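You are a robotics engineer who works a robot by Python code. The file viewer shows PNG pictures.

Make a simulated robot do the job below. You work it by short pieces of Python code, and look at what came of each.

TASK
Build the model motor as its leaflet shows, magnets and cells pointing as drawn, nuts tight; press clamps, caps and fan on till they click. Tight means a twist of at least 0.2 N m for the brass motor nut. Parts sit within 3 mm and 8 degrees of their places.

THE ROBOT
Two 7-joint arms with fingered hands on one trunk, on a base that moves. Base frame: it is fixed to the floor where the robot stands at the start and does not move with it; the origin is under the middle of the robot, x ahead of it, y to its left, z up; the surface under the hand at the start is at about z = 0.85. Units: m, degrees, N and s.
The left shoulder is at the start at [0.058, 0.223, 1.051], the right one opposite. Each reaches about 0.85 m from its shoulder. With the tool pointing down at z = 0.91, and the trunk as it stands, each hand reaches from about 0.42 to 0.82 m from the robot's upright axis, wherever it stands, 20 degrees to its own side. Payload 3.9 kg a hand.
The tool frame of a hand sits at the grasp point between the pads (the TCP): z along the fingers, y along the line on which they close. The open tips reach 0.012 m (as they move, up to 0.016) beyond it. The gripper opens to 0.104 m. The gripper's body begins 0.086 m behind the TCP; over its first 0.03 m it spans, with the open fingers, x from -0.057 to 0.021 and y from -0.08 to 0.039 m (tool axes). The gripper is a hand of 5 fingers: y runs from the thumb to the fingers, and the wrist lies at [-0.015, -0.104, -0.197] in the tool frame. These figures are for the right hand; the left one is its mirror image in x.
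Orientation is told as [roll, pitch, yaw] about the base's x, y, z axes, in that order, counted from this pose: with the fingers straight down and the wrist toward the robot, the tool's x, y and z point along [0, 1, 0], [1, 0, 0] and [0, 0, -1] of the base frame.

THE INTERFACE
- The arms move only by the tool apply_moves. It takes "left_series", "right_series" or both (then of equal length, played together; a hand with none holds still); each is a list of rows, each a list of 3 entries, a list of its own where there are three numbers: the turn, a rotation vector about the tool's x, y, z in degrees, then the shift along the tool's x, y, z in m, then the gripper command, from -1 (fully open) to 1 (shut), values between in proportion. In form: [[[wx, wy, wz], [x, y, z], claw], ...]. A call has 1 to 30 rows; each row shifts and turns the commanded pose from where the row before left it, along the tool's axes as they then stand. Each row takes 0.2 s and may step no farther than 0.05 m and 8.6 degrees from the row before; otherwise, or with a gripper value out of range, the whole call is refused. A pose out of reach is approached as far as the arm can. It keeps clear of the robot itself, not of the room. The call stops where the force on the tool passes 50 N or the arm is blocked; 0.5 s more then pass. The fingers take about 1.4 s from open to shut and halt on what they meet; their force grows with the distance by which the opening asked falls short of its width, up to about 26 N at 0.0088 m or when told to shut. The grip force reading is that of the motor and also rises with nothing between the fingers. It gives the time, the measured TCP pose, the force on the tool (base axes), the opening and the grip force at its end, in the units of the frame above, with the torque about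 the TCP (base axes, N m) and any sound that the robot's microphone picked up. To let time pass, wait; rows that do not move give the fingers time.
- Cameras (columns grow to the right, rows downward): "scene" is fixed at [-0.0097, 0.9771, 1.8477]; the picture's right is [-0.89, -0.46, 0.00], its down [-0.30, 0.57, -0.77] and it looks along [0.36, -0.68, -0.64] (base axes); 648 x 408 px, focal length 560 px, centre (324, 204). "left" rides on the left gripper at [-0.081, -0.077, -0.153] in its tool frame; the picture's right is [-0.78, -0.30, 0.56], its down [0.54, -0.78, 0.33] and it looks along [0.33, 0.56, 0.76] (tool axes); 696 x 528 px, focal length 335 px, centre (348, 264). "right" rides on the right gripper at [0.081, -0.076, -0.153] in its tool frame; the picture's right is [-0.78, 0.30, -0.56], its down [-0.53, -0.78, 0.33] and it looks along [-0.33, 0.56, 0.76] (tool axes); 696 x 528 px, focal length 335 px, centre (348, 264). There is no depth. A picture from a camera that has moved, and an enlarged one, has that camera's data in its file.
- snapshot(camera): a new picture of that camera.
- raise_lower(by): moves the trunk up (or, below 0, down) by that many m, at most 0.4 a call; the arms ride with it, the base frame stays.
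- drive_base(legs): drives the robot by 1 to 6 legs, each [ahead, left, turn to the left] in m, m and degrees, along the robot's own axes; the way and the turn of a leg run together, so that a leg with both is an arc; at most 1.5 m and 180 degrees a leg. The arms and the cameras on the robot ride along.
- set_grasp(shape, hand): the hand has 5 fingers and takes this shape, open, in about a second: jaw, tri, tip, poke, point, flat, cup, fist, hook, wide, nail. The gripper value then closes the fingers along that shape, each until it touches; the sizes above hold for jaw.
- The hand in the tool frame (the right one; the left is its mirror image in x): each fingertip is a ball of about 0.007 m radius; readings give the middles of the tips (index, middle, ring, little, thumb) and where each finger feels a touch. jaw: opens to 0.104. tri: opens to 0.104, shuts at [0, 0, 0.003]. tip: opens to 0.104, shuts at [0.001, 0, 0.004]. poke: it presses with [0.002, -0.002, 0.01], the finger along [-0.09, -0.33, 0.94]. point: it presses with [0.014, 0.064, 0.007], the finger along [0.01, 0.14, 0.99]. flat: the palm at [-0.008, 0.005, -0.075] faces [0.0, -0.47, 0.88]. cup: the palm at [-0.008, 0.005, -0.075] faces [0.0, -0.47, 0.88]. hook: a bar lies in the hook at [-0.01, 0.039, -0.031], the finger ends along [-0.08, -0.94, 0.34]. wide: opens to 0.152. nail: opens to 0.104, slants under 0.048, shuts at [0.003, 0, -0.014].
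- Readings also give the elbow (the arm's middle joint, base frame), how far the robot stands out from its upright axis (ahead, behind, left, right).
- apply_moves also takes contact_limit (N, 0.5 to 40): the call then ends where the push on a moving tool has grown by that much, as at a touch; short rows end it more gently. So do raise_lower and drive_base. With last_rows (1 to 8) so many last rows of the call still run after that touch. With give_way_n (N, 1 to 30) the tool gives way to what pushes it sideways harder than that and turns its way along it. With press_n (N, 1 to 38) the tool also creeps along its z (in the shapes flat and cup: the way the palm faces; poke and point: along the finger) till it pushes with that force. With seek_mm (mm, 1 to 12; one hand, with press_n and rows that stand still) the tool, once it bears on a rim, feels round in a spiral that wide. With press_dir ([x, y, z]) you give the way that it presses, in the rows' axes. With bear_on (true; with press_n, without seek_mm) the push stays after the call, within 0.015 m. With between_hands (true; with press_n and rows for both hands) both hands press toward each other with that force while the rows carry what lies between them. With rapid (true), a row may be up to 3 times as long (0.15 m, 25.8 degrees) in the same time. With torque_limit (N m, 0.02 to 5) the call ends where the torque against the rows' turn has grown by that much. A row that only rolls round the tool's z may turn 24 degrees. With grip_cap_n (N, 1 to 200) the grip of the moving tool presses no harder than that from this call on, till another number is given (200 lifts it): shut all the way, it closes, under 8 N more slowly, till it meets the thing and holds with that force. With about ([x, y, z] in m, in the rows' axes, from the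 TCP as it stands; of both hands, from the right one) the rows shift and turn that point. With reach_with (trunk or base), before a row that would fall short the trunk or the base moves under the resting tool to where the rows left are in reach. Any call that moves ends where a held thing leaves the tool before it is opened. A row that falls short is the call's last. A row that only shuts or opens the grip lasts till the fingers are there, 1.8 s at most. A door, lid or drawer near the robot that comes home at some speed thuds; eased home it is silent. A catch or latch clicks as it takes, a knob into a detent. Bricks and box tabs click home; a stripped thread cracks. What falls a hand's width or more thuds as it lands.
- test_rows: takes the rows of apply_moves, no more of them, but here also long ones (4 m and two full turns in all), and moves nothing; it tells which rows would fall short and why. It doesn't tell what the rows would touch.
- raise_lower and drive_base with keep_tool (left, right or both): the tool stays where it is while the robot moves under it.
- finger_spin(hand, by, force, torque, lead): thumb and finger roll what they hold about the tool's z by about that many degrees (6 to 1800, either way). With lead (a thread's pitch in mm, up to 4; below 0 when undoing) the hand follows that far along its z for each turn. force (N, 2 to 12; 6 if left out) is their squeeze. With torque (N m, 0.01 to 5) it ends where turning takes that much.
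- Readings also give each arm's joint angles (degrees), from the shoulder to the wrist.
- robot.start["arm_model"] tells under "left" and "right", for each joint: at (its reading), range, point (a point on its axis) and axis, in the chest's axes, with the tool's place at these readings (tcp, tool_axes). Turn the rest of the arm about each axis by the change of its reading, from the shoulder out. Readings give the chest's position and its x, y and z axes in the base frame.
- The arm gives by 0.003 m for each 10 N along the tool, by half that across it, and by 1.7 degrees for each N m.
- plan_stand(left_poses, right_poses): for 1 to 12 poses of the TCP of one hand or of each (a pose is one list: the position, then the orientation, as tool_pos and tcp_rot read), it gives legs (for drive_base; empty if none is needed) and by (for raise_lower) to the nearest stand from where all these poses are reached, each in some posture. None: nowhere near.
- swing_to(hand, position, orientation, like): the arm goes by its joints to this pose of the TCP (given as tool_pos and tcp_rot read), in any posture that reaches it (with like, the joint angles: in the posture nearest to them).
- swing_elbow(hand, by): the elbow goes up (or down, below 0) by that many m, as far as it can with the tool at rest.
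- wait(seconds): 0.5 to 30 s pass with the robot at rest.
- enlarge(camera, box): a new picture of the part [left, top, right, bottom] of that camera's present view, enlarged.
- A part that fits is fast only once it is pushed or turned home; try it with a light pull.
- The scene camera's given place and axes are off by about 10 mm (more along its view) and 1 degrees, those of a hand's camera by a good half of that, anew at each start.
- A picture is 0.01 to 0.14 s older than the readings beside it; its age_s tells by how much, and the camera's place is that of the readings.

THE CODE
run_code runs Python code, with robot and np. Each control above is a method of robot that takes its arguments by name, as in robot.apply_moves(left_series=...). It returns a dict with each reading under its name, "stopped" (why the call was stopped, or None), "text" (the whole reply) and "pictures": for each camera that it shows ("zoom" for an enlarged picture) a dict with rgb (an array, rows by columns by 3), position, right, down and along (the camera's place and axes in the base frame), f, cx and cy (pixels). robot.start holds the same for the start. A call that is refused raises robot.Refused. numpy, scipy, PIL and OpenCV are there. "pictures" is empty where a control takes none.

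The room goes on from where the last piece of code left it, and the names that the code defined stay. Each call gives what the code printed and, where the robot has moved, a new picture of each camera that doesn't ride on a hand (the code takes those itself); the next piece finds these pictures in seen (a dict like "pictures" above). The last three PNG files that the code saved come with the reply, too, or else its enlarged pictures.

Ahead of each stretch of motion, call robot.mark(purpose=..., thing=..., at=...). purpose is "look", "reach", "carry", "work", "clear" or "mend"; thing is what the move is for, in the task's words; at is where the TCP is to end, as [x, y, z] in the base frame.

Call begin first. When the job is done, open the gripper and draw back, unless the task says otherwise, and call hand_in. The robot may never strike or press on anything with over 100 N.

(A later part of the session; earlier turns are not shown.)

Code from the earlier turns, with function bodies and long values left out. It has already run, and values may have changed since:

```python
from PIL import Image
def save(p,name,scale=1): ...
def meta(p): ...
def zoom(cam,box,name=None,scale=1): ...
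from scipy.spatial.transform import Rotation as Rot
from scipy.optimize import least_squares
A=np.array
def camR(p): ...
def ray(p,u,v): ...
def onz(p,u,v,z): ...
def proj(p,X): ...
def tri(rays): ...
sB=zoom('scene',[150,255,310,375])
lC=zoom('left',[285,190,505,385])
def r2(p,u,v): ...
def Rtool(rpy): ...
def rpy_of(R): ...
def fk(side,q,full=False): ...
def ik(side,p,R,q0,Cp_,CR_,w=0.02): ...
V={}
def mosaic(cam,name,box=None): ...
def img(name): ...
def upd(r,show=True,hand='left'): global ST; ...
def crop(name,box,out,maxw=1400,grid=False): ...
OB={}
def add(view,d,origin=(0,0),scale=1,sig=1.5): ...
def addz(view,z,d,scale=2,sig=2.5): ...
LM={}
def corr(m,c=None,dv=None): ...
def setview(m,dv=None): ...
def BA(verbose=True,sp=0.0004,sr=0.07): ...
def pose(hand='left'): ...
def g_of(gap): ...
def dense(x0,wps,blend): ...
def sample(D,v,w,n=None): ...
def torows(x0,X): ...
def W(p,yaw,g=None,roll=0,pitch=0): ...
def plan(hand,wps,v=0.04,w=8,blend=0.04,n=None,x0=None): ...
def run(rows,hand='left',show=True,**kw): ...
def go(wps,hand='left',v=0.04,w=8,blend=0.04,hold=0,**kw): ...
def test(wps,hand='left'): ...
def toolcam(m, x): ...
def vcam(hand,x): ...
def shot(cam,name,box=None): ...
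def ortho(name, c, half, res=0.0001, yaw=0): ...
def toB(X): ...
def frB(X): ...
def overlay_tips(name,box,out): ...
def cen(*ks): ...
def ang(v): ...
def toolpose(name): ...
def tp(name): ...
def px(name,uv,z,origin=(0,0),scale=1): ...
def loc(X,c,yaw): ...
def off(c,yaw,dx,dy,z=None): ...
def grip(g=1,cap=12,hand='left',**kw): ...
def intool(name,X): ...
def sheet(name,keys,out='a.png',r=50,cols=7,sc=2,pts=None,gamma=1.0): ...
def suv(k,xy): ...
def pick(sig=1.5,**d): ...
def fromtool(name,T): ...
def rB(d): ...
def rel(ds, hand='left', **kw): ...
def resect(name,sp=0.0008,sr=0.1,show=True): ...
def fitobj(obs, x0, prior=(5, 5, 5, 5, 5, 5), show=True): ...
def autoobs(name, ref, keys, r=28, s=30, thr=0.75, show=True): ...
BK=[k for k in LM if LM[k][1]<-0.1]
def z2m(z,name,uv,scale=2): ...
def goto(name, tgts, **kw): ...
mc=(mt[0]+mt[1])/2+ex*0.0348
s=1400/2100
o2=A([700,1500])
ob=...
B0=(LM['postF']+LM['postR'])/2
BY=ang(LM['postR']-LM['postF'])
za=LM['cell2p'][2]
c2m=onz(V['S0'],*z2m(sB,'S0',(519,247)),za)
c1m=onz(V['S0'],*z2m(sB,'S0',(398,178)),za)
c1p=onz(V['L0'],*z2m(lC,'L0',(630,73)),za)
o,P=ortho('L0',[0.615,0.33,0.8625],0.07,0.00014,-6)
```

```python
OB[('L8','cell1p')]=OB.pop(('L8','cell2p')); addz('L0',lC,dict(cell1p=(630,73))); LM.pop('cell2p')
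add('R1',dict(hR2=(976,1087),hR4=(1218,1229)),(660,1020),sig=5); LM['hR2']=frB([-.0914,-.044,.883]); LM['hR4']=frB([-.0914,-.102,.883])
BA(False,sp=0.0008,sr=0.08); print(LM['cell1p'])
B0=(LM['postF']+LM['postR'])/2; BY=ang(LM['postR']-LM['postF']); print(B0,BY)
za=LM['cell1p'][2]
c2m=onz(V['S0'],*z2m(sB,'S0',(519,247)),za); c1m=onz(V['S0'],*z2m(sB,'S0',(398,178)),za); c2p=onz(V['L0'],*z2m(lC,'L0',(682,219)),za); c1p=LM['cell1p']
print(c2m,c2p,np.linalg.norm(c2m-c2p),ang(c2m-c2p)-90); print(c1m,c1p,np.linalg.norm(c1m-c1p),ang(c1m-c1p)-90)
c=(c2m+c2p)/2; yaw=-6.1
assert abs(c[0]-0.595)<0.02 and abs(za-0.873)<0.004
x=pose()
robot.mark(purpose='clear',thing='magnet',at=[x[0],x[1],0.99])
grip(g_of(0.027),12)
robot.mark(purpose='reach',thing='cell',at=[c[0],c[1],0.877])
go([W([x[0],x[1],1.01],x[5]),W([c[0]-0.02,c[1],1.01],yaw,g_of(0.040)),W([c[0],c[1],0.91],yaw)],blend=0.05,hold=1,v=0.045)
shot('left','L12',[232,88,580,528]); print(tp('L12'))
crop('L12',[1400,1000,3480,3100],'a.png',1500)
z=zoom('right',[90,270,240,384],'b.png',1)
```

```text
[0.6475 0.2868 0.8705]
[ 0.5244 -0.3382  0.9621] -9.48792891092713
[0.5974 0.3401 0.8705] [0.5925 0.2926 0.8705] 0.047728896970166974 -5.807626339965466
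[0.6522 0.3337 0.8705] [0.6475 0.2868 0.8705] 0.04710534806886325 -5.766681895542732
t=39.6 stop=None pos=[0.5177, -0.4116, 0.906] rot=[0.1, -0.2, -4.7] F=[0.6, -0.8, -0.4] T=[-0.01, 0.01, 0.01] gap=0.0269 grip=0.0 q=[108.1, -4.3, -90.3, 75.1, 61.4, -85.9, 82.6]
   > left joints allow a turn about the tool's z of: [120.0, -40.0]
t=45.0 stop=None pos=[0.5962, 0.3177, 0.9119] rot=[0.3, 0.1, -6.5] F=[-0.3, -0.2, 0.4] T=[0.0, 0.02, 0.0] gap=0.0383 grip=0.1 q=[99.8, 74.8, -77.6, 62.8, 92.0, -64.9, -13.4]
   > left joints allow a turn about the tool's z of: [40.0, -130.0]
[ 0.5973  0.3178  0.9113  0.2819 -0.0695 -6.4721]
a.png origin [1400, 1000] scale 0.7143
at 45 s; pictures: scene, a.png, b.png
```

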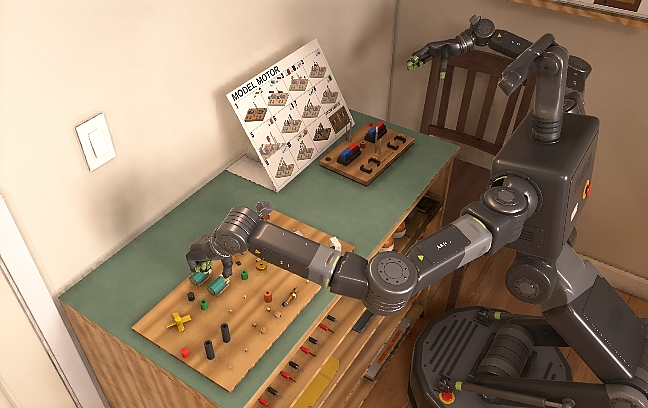

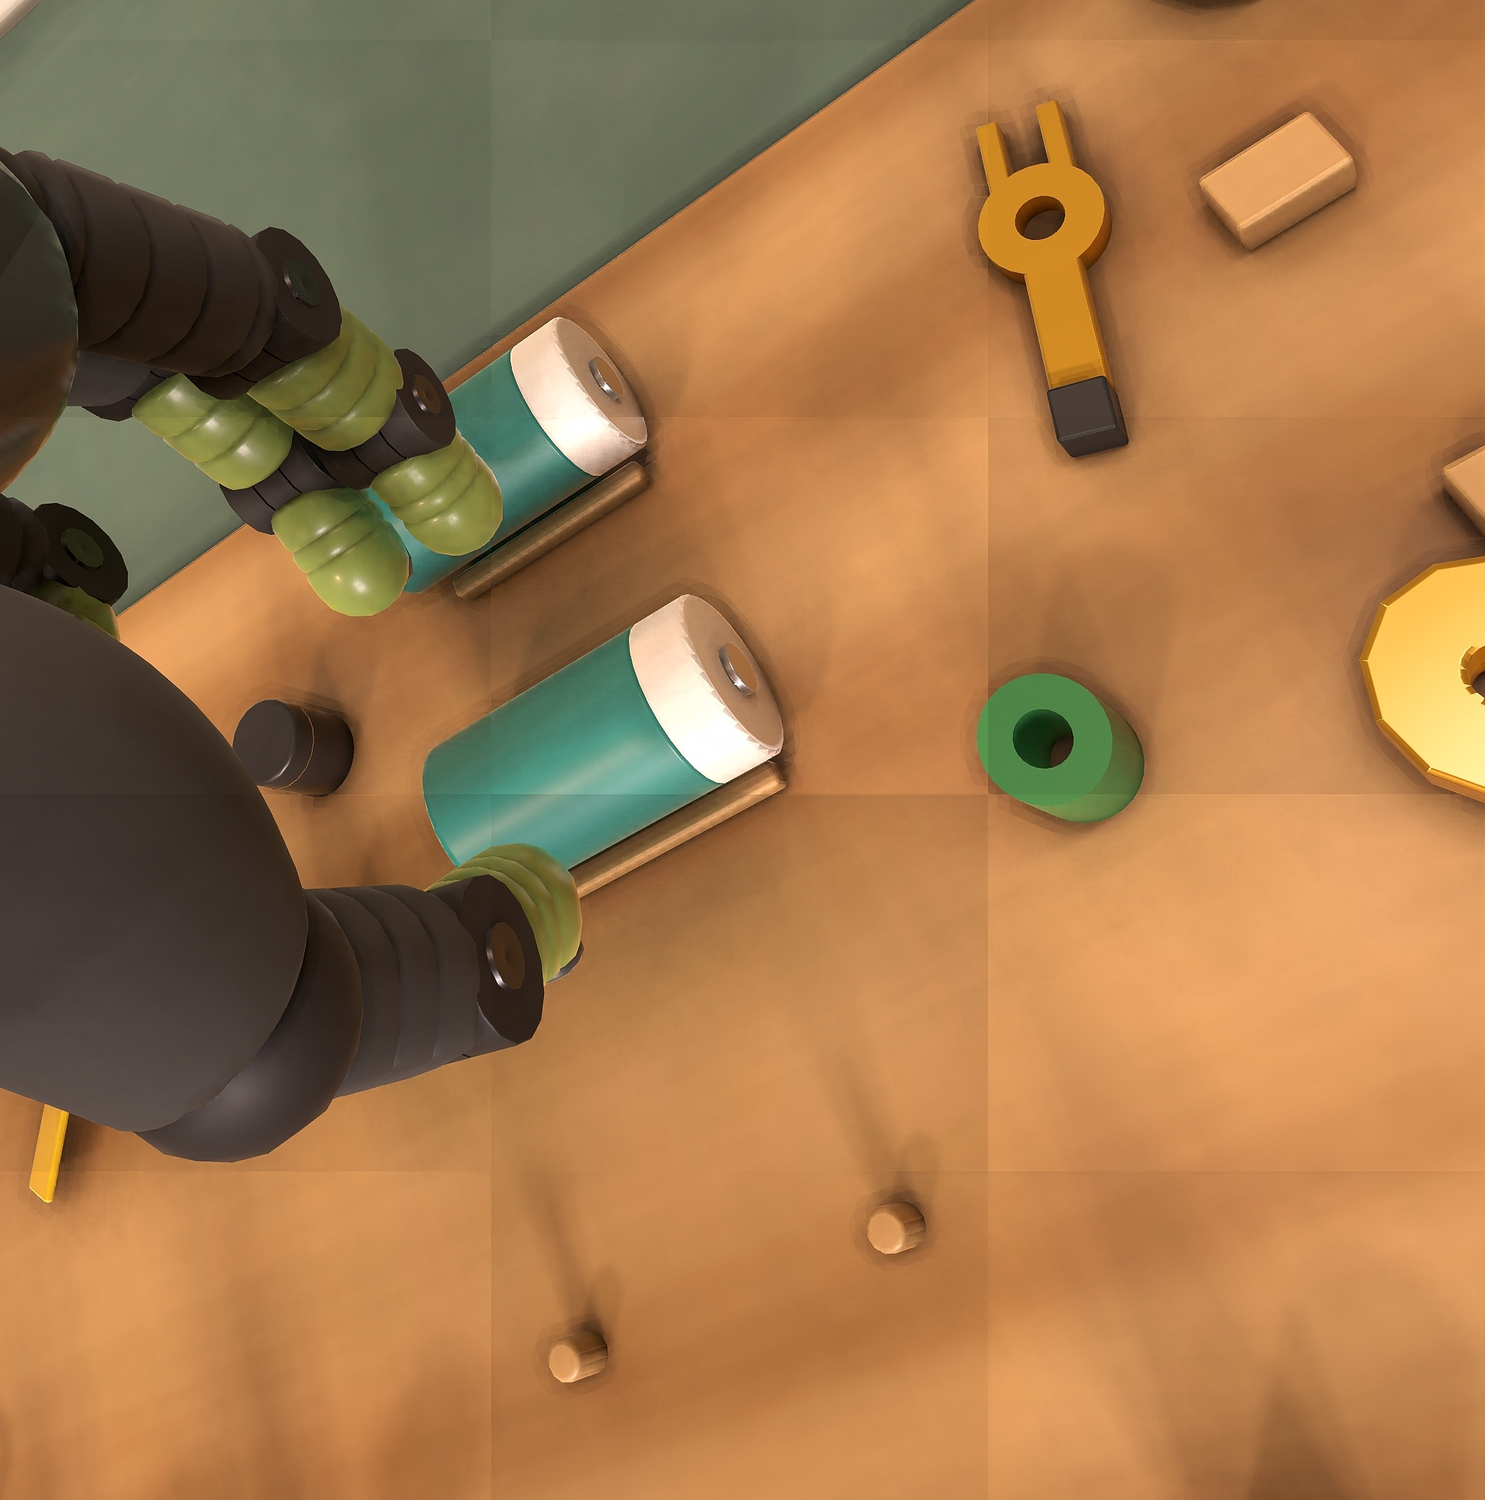

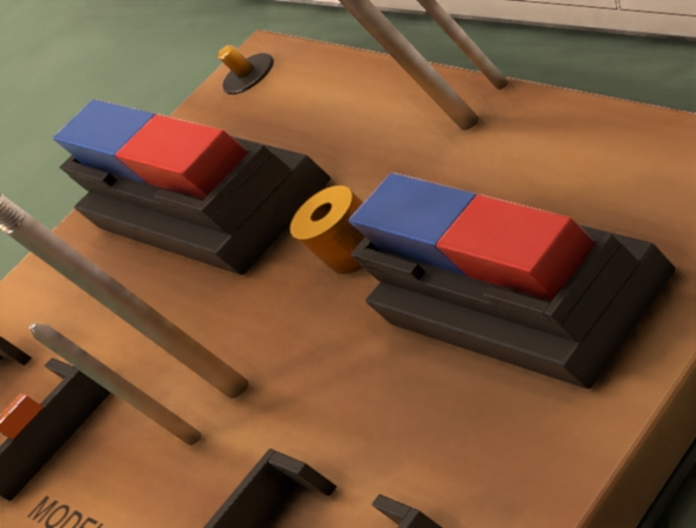

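```python
s=1500/2100; o=A([1400,1000])
add('L12',dict(br1=(1040,217),green1=(1043,738),cell1p=(609,377),cell2p=(741,667),peg1=(888,1228),black=(266,742)),o,s,sig=2)
BA(False,sp=0.0008,sr=0.08); print(LM['cell1p'],LM['cell2p'],LM['br1'],LM['green1'],tp('L12'))
def fitcyl(sil,circ,pts_,x0,r,prior,show=True,frame=None,fit_r=False):
    # x = centre (mm), roll,pitch,yaw; axis = object's z.  sil: (view,uv[,r]) on the outline; circ: (view,h,r,uv) on a circle at height h; pts_: (view,P,uv)
    fr=frame or (lambda X:A(X))
    def geo(x):
        R=Rot.from_euler('xyz',x[3:6],degrees=True).as_matrix(); c=fr(x[:3]*1e-3); return c,np.stack([fr(x[:3]*1e-3+R[:,i])-c for i in range(3)],1)
    def e(x):
        c,R=geo(x); a=R[:,2]; out=[]; dr=x[6] if fit_r else 0
        for S in sil:
            o_,d=ray(V[S[0]],*S[1]); n=np.cross(d,a); n/=np.linalg.norm(n); out.append((abs((c-o_)@n)*1e3-((S[2] if len(S)>2 else r)+dr))*1e-3*V[S[0]]['f']/np.linalg.norm(c-o_))
        th=np.linspace(0,2*np.pi,361)
        for v,h,rr,uv in circ:
            C=proj(V[v],c+1e-3*(h*a+(rr+dr)*(np.outer(np.cos(th),R[:,0])+np.outer(np.sin(th),R[:,1])))); i=np.argmin(np.linalg.norm(C[:-1]-uv,axis=1)); t=C[i+1]-C[i-1 if i else -2]; t/=np.linalg.norm(t); w=uv-C[i]; out.append(t[0]*w[1]-t[1]*w[0])
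        for v,P,uv in pts_: out+=list(proj(V[v],c+1e-3*R@A(P,float))[0]-uv)
        return A(out)
    x0=A(list(x0)+([0] if fit_r else []),float); pr=A(list(prior)+([3] if fit_r else []),float)
    s_=least_squares(lambda x:np.r_[e(x)/2,(x-x0)/pr],x0,diff_step=None)
    sd=np.sqrt(np.diag(np.linalg.inv(s_.jac.T@s_.jac)))
    if show: print('cyl',np.round(s_.x,2),'sd',np.round(sd,2),'res',np.round(e(s_.x),1))
    return s_.x
P=lambda *uv:o+A(uv)/s
sil=[('L12',P(440,748)),('L12',P(630,627)),('L12',P(680,597)),('L12',P(722,784)),('L12',P(570,867))]
p2=LM['cell2p']*1e3
x=fitcyl(sil,[],[('L12',(0,0,0),P(741,667))],[*p2,90,0,-6],13,(0.3,0.3,0.3,0.2,0.01,3),fit_r=True)
r=13+x[6]
# length: far end outline
for L in (46,47,48,49,50):
    ax=Rot.from_euler('xyz',x[3:6],degrees=True).apply([0,0,1]); th=np.linspace(0,6.283,200); e1=np.cross(ax,[0,0,1]); 
    C=proj(V['L12'],1e-3*(x[:3]-L*ax+r*(np.outer(np.cos(th),e1)+np.outer(np.sin(th),[0,0,1])))); C=(C-o)*s; print(L,C[np.argmin(C[:,0])])
```

```text
[0.6464 0.2858 0.8706] [0.592  0.2916 0.8702] [0.6244 0.2195 0.863 ] [0.559  0.2617 0.8763] [ 0.5968  0.3188  0.9121  0.316  -0.0646 -6.4468]
cyl [592.06 291.6  870.28  89.99   0.    -5.61  -0.22] sd [0.16 0.18 0.27 0.2  0.01 0.29 0.1 ] res [-1.8  1.9  0.7  0.9 -1.8 -0.7 -0.9]
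46 [439.9607 768.5634]
47 [434.9335 771.6496]
48 [429.9218 774.7264]
49 [424.9253 777.7939]
50 [419.9441 780.8519]
at 45 s; pictures: none, as the robot has not moved
```

```python
ax=Rot.from_euler('xyz',x[3:6],degrees=True).apply([0,0,1]); c=(x[:3]-24.8*ax)*1e-3; yaw=x[5]; print(c,yaw)
g=off(c,yaw,0.001,0,c[2]+0.0042)
goto('L12',[W([g[0],g[1],0.90],yaw),W(g,yaw)],v=0.012,blend=0.006)
r=grip(1,12); print(r['left_fingertips'])
shot('left','L13',[232,176,464,440]); print(tp('L13'))
crop('L13',[1500,1400,2700,2300],'a.png',1200)
```

```text
[0.5945 0.3163 0.8703] -5.6106230734898315
t=46.4 stop=None pos=[0.5939, 0.3144, 0.8733] rot=[-0.4, 0.3, -5.4] F=[-0.3, -0.2, -0.9] T=[0.0, 0.0, -0.02] gap=0.0383 grip=0.1 q=[94.4, 76.1, -78.4, 65.3, 93.2, -59.3, -11.3]
   > left joints allow a turn about the tool's z of: [40.0, -130.0]
t=48.1 stop=None pos=[0.5947, 0.313, 0.8742] rot=[-0.3, 0.2, -5.4] F=[2.9, -0.2, 0.4] T=[0.04, -0.01, 0.0] gap=0.0208 grip=12.5 q=[94.5, 76.2, -78.3, 65.3, 93.2, -59.3, -11.2]
   > left_touch: [[-0.0091, 0.0121, 0.0041], [0.009, 0.0138, 0.0038], -, -, [0.0, -0.0136, 0.0035]]
   > left joints allow a turn about the tool's z of: [40.0, -130.0]
[[-0.0088, 0.0168, 0.0043], [0.0085, 0.0168, 0.0041], [0.0245, -0.0068, -0.061], [0.0361, -0.0071, -0.0669], [0.0003, -0.0178, 0.0017]]
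[ 0.5949  0.3141  0.874  -0.501   0.2426 -5.3948]
a.png origin [1500, 1400] scale 1.0
at 48 s; pictures: scene, a.png
```

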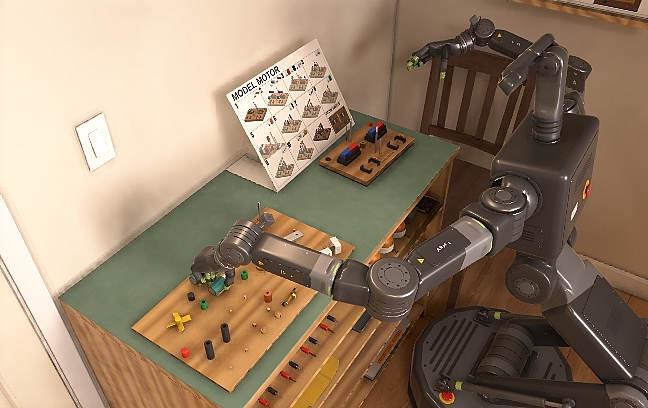

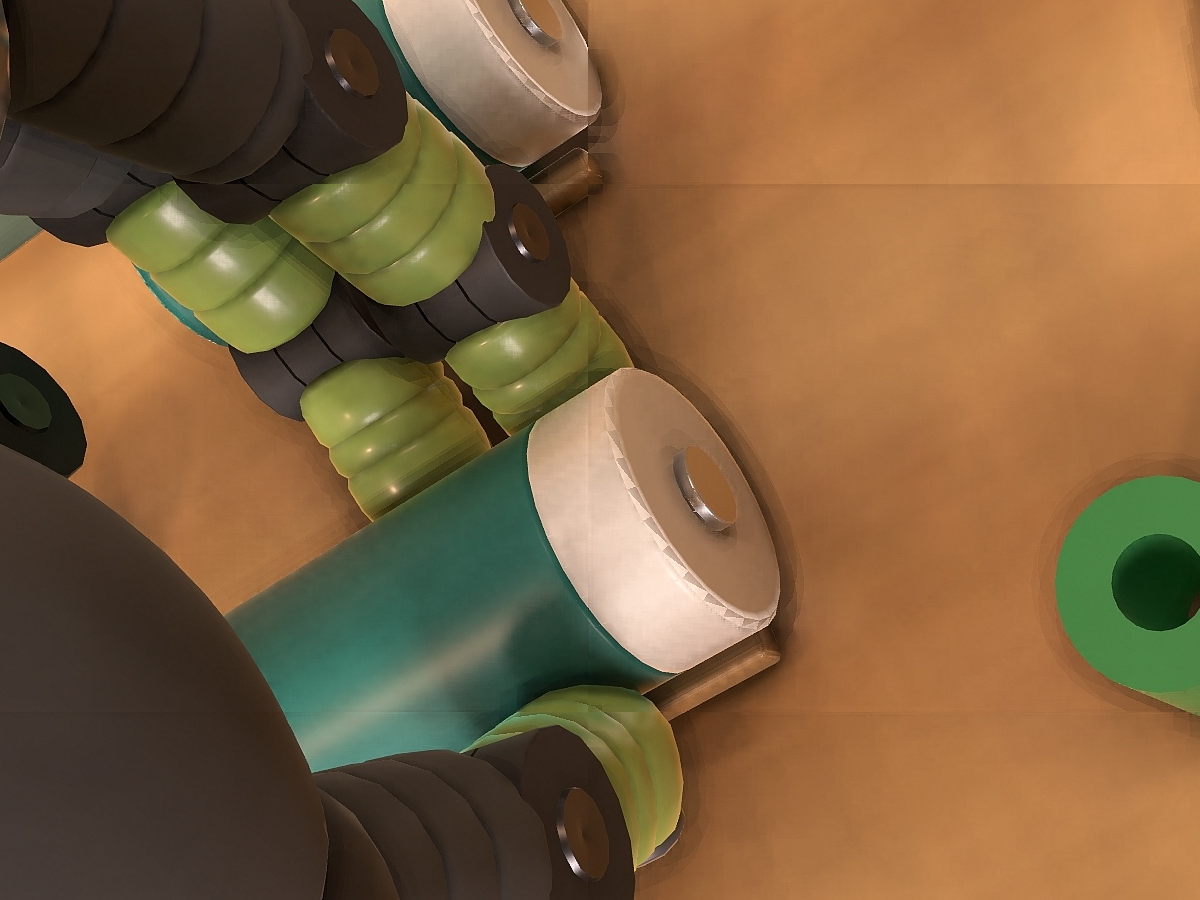

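```python
bt=intool('L13',px('L13',(710,484),0.8703,(1500,1400))); print(bt*1e3)
tgt=frB([-0.075+0.002,-0.073-0.002,0.906]); x=pose()
robot.mark(purpose='carry',thing='cell',at=[tgt[0],tgt[1],0.888])
go([W([x[0],x[1],1.015],x[5]),W([tgt[0],tgt[1],1.015],BY),W(tgt,BY)],blend=0.05,hold=1,v=0.045)
shot('left','L14',[232,88,580,528]); shot('right','R7',[0,176,348,440]); print(tp('L14'))
autoobs('R7','R2',BK,thr=0.8,show=False); resect('R7')
crop('L14',[1400,600,3200,2400],'a.png',1500)
crop('R7',[450,1850,1350,2600],'b.png',1350)
```

```text
[-22.4543  -2.3836   3.8687]
t=54.0 stop=None pos=[0.4398, -0.3964, 0.9055] rot=[-0.1, -0.1, -9.5] F=[0.0, 0.5, -0.3] T=[-0.02, 0.03, -0.02] gap=0.0205 grip=11.6 q=[110.9, 0.0, -91.9, 94.6, 63.8, -88.5, 93.0]
   > left_touch: [[-0.0091, 0.0125, 0.0038], [0.0085, 0.0131, 0.0036], -, -, [0.0016, -0.0123, 0.0024]]
   > left joints allow a turn about the tool's z of: [160.0, -60.0]
[ 0.4404 -0.3958  0.9044 -0.1096 -0.17   -9.4944]
R7 dv [-0.91 -0.56  0.15] [0.   0.01 0.03] {'bBL': 0.6, 'bearing': 0.6, 'blackpin': 1.3, 'hL4': 0.6, 'mhL2': 0.9, 'pinR': 1.8, 'tabR': 1.1, 'bBR': 0.7, 'hR3': 1.0, 'hR4': 0.5, 'mhR2': 0.7, 'mhR4': 0.3, 'redpin': 0.5}
a.png origin [1400, 600] scale 0.8333
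b.png origin [450, 1850] scale 1.5
at 54 s; pictures: scene, a.png, b.png
```

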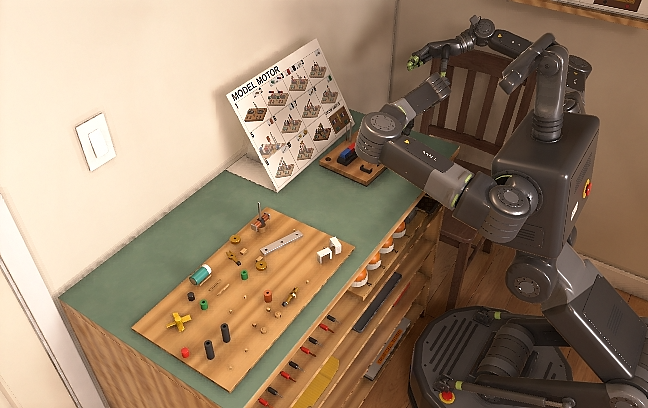

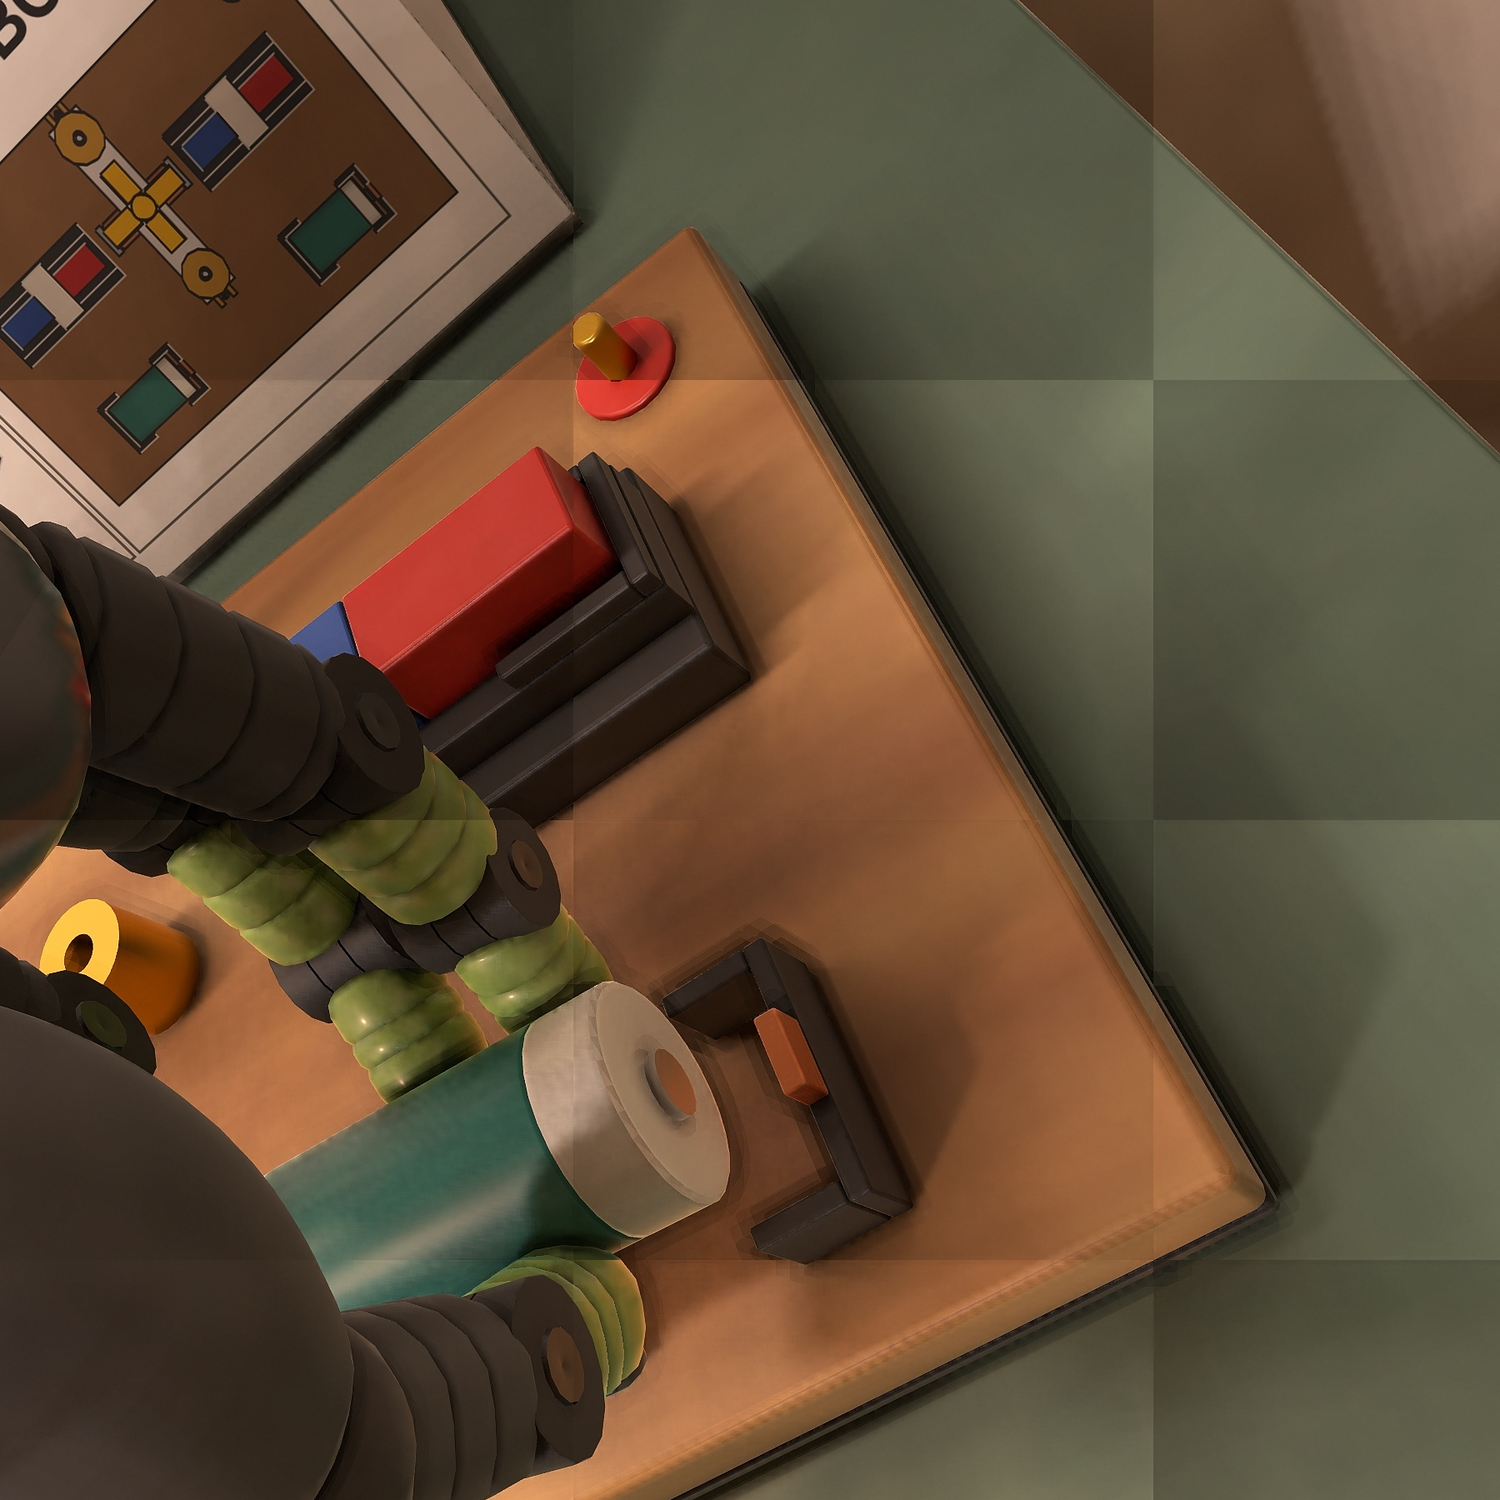

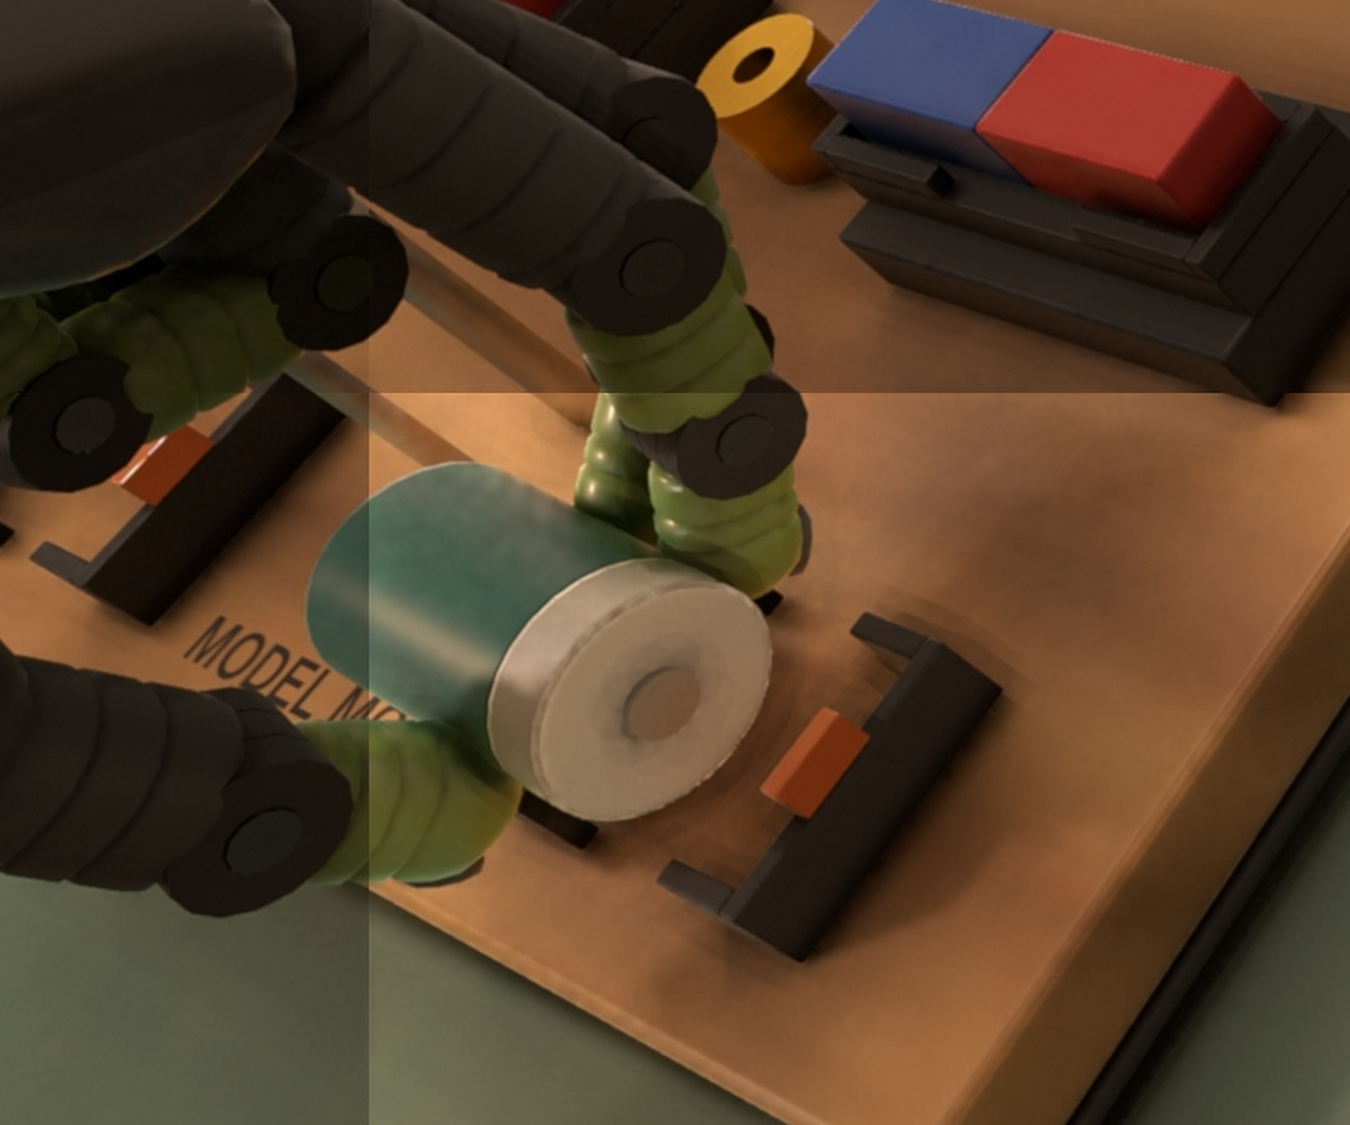

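```python
s=1500/1800; o=A([1400,600]); o2=A([450,1850]); s2=1.5
add('L14',dict(redpin=(588,329),bBR=(692,228),bearing=(78,953),mhR2=(593,453),mhR3=(653,571),hR3=(760,938),hR4=(867,1186),tabR=(779,1049)),o,s,sig=2.5)
LM['hR3']=frB([-.0585,-.102,.883]); LM['hR1']=frB([-.0585,-.044,.883]); LM['hR2']=frB([-.0914,-.044,.883]); LM['hR4']=frB([-.0914,-.102,.883])
resect('L14'); resect('R7'); print(tp('L14'))
P=lambda *uv:o+A(uv)/s; Q=lambda *uv:o2+A(uv)/s2
sil=[('L14',P(270,1172)),('L14',P(420,1084)),('L14',P(590,986)),('L14',P(700,1209)),('L14',P(630,1242)),('R7',Q(510,474)),('R7',Q(620,529)),('R7',Q(380,697))]
circ=[('R7',-24.6,12.6,Q(307,608)),('R7',-24.6,12.6,Q(345,520)),('R7',-24.6,12.6,Q(400,477))]
x=fitcyl(sil,circ,[('L14',(0,0,24.8),P(676,1083)),('R7',(0,0,24.8),Q(667,703))],[-75,-73,902,90,0,0],12.9,(5,5,5,5,.01,5),frame=frB)
for uv in [(662,1001),(669,1012),(751,1231),(760,1249),(745,956),(752,965),(835,1182),(846,1196)]: print(np.round(toB(px('L14',uv,0.883,o,s))*1e3,1))
```

```text
L14 dv [-0.52  0.32 -0.28] [-0.06 -0.01  0.12] {'redpin': 0.2, 'bBR': 2.7, 'bearing': 2.2, 'mhR2': 1.2, 'mhR3': 5.3, 'hR3': 3.6, 'hR4': 3.8, 'tabR': 5.7}
R7 dv [-0.95 -0.78 -0.14] [ 0.02 -0.03  0.06] {'bBL': 0.6, 'bearing': 0.8, 'blackpin': 1.4, 'hL4': 1.0, 'mhL2': 0.6, 'pinR': 2.0, 'tabR': 1.8, 'bBR': 0.6, 'hR3': 7.1, 'hR4': 1.9, 'mhR2': 1.1, 'mhR4': 0.3, 'redpin': 0.9}
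[ 0.4398 -0.3954  0.904  -0.1653 -0.1862 -9.3764]
cyl [-76.96 -68.   901.73  91.37   0.    -2.09] sd [0.14 0.28 0.26 0.51 0.01 0.3 ] res [-0.9  1.6  2.5  0.6 -1.5 -1.  -0.6  0.3 -0.4 -0.3  0.6 -0.9 -2.8 -0.8 -0.7]
[-58.9 -87.  883. ]
[-60.7 -87.3 883. ]
[-89.5 -87.1 883. ]
[-91.8 -87.3 883. ]
[-59.6 -99.  883. ]
[-61.1 -99.4 883. ]
[-89.3 -98.4 883. ]
[-91.2 -99.  883. ]
at 54 s; pictures: none, as the robot has not moved
```

```python
rel([(2,-5,-3,-1.2,0,2.1),(2,-5,-19.5,-1.2,0,2.1)],v=0.004,blend=0.001,contact_limit=3)
shot('left','L15',[232,88,580,440]); shot('right','R8',[0,264,348,440])
autoobs('R8','R2',BK,thr=0.8,show=False); resect('R8')
autoobs('L15','L14',BK,r=40,s=40,thr=0.6); resect('L15'); print(tp('L15'))
crop('L15',[1700,1500,2700,2300],'a.png',1000)
crop('R8',[550,2050,1250,2600],'b.png',1050)
```

```text
t=55.9 stop=stopped in row 7 (left hand): the force on the tool changed by as much as was asked; the commanded pose now lies on the row's line, as far along as the tool got pos=[0.4424, -0.4032, 0.8935] rot=[-1.2, -0.1, -7.4] F=[0.6, 2.6, 0.0] T=[0.01, -0.03, 0.04] gap=0.0204 grip=12.4 q=[109.4, -1.2, -92.4, 93.2, 62.4, -88.5, 95.4]
   > left_touch: [[-0.0088, 0.0116, 0.005], [0.009, 0.013, 0.0032], -, -, [-0.0001, -0.0133, 0.0017]]
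   > left joints allow a turn about the tool's z of: [160.0, -60.0]
   > stopped in row 7 (left hand): the force on the tool changed by as much as was asked; the commanded pose now lies on the row's line, as far along as the tool got
R8 dv [-0.6  -0.24 -0.13] [0.01 0.03 0.03] {'bBL': 0.5, 'bearing': 0.1, 'blackpin': 1.5, 'mhL2': 0.8, 'bBR': 0.7, 'mhR2': 0.8, 'redpin': 0.5}
ncc {'bearing': 0.36, 'tabR': 0.5, 'bBR': 0.94, 'hR3': 0.84, 'hR4': 0.8, 'mhR2': 0.88, 'mhR3': 0.72, 'redpin': 0.89}
L15 dv [ 0.02  0.49 -0.57] [-0.01 -0.01  0.18] {'bBR': 2.1, 'hR3': 3.9, 'hR4': 3.0, 'mhR2': 0.7, 'mhR3': 7.4, 'redpin': 1.0}
[ 0.4413 -0.4022  0.8935 -1.1757 -0.1188 -7.1472]
a.png origin [1700, 1500] scale 1.0
b.png origin [550, 2050] scale 1.5
at 56 s; pictures: scene, a.png, b.png
```

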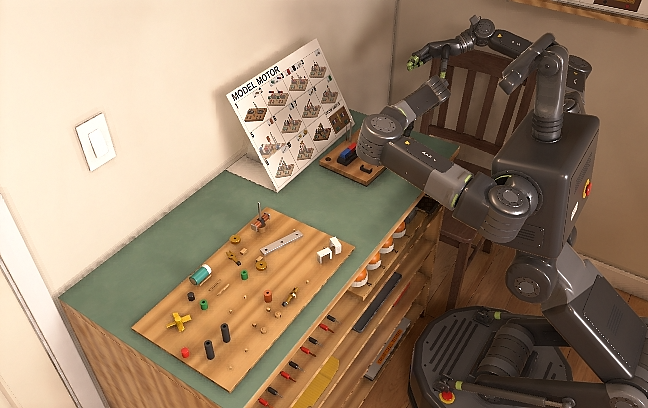

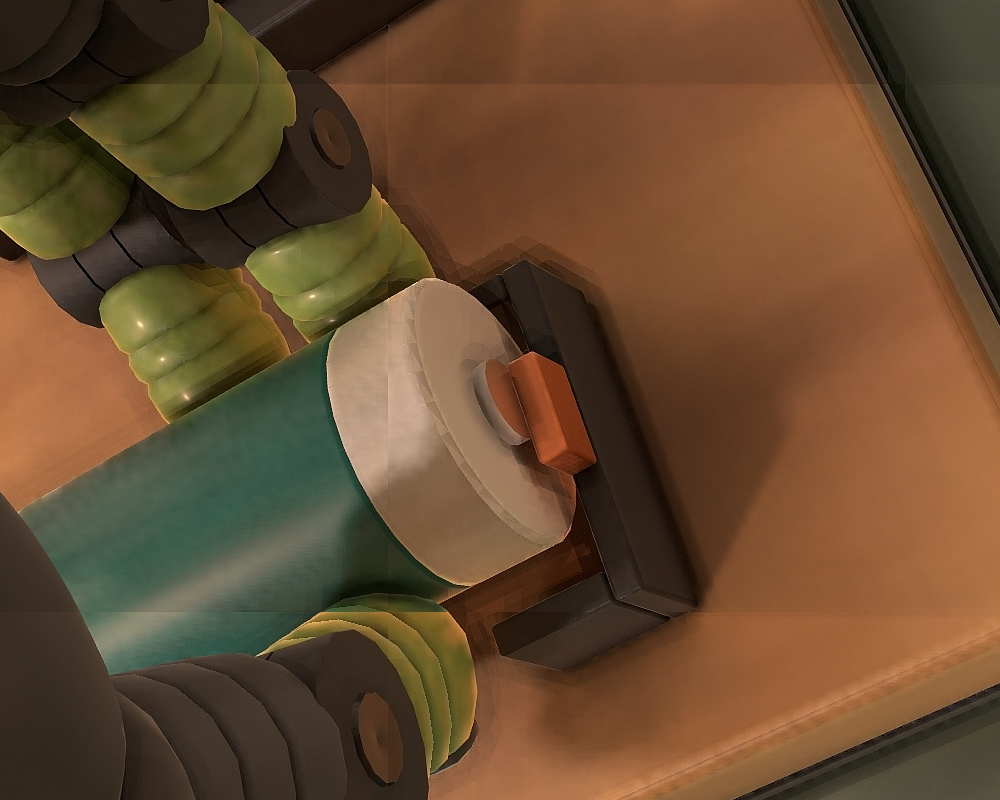

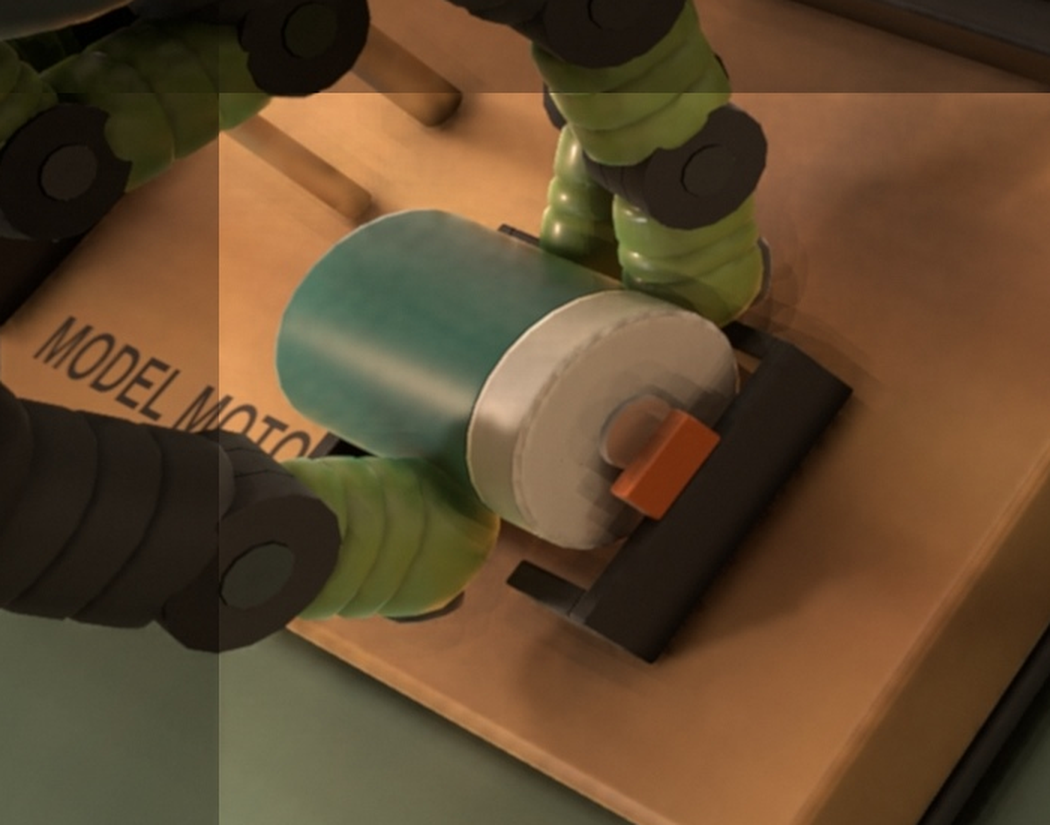

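```python
rel([(-0.5,1.2,-0.5),(-0.5,1.2,-8)],v=0.003,blend=0.001,contact_limit=5)
z=zoom('left',[285,250,455,380],'a.png',1.5)
z=zoom('right',[92,342,208,430],'b.png',1.5)
```

```text
t=57.1 stop=stopped in row 4 (left hand): the force on the tool changed by as much as was asked; the commanded pose now lies on the row's line, as far along as the tool got pos=[0.4422, -0.4028, 0.8934] rot=[-1.3, -0.2, -7.5] F=[0.5, 0.5, 0.4] T=[-0.01, -0.04, -0.02] gap=0.0205 grip=11.6 q=[109.3, -1.0, -92.3, 93.5, 62.2, -88.5, 95.4]
   > left_touch: [[-0.0092, 0.0131, 0.0061], [0.0089, 0.0127, 0.0038], -, -, [0.0, -0.0132, 0.0011]]
   > left joints allow a turn about the tool's z of: [160.0, -60.0]
   > stopped in row 4 (left hand): the force on the tool changed by as much as was asked; the commanded pose now lies on the row's line, as far along as the tool got
at 57 s; pictures: scene, a.png, b.png
```

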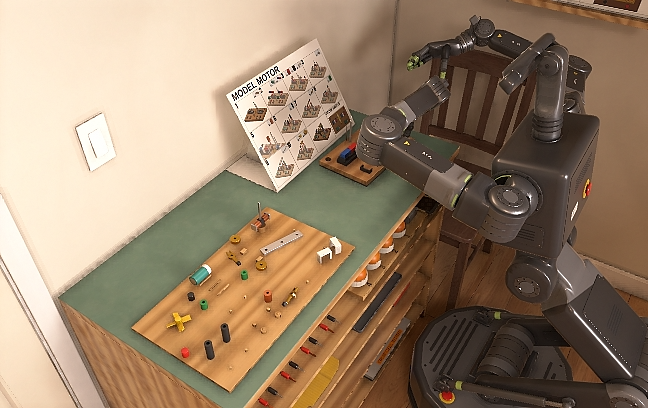

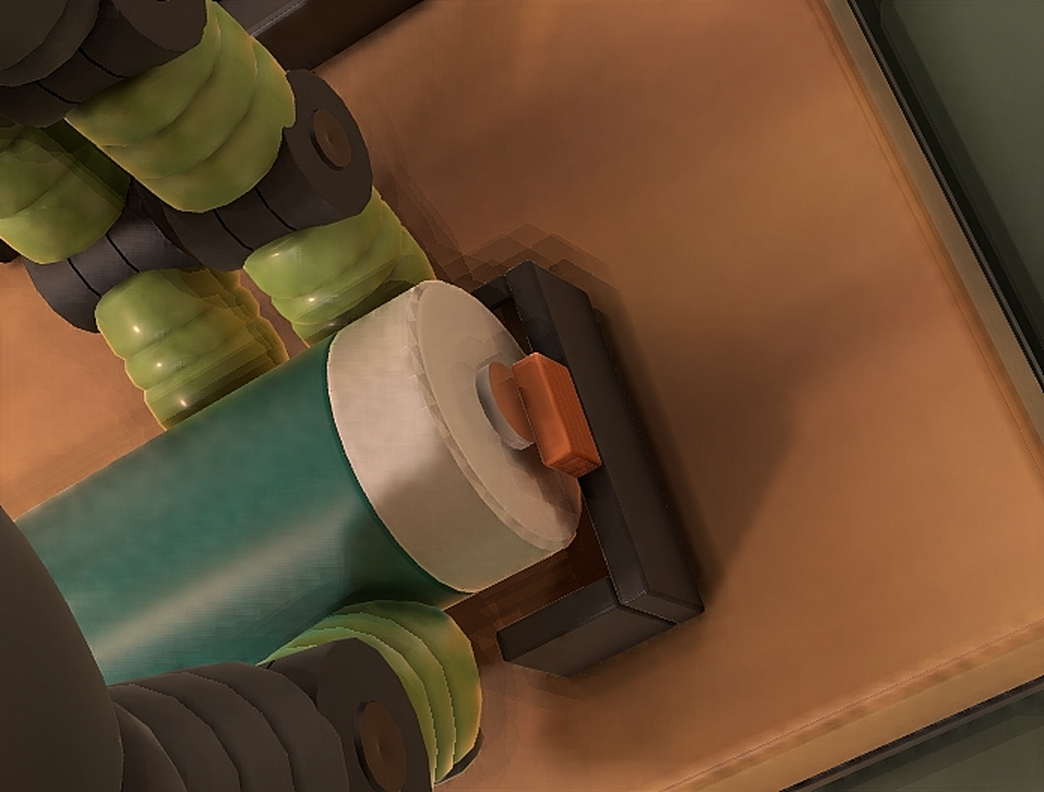

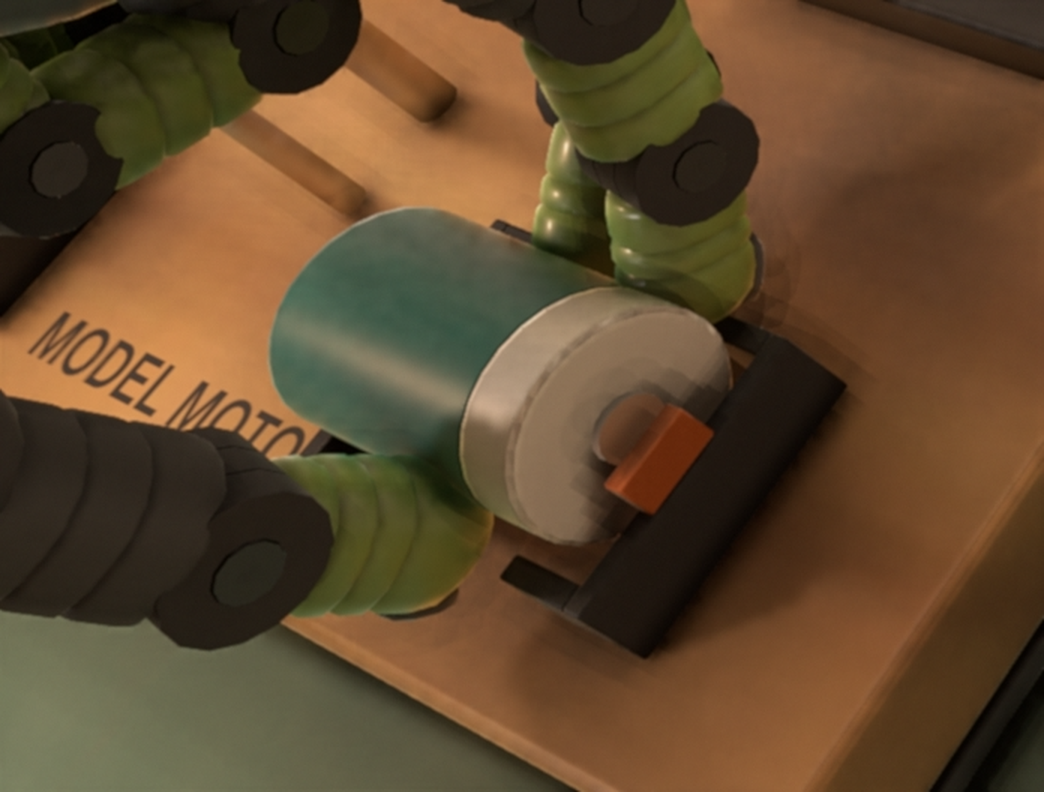

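```python
c=LM['cell1p']-0.0248*ax; yaw=-5.7; print(c)
x=pose()
robot.mark(purpose='clear',thing='cell',at=[x[0],x[1],1.0])
run([[[0,0,0],[0,0,0],g_of(0.023)],[[0,0,0],[0,0,0],g_of(0.036)]])
robot.mark(purpose='reach',thing='cell',at=[c[0],c[1],0.875])
go([W([x[0],x[1],1.015],x[5]),W([c[0]-0.04,c[1],1.015],yaw,g_of(0.042)),W([c[0],c[1],0.90],yaw)],blend=0.05,hold=1,v=0.045)
shot('left','L16',[232,176,580,440]); print(tp('L16'))
crop('L16',[1400,1056,3480,2640],'a.png',1300)
z=zoom('right',[92,342,208,430],'b.png',1)
```

```text
[0.6488 0.3104 0.8706]
t=58.7 stop=None pos=[0.441, -0.4028, 0.8946] rot=[-1.3, -0.1, -7.5] F=[-0.1, 0.8, -1.3] T=[0.01, -0.01, 0.05] gap=0.0358 grip=0.1 q=[109.2, -0.9, -92.3, 93.6, 62.2, -88.5, 95.4]
   > left joints allow a turn about the tool's z of: [160.0, -60.0]
t=64.4 stop=None pos=[0.649, 0.3096, 0.8983] rot=[0.3, 0.0, -5.7] F=[-0.9, -0.8, -0.1] T=[0.05, -0.01, 0.02] gap=0.0398 grip=0.1 q=[97.6, 63.8, -74.9, 47.6, 90.7, -63.5, -17.7]
   > left joints allow a turn about the tool's z of: [20.0, -100.0]
[ 0.6478  0.3119  0.8984  0.2243 -0.1182 -5.6962]
a.png origin [1400, 1056] scale 0.625
at 64 s; pictures: scene, a.png, b.png
```

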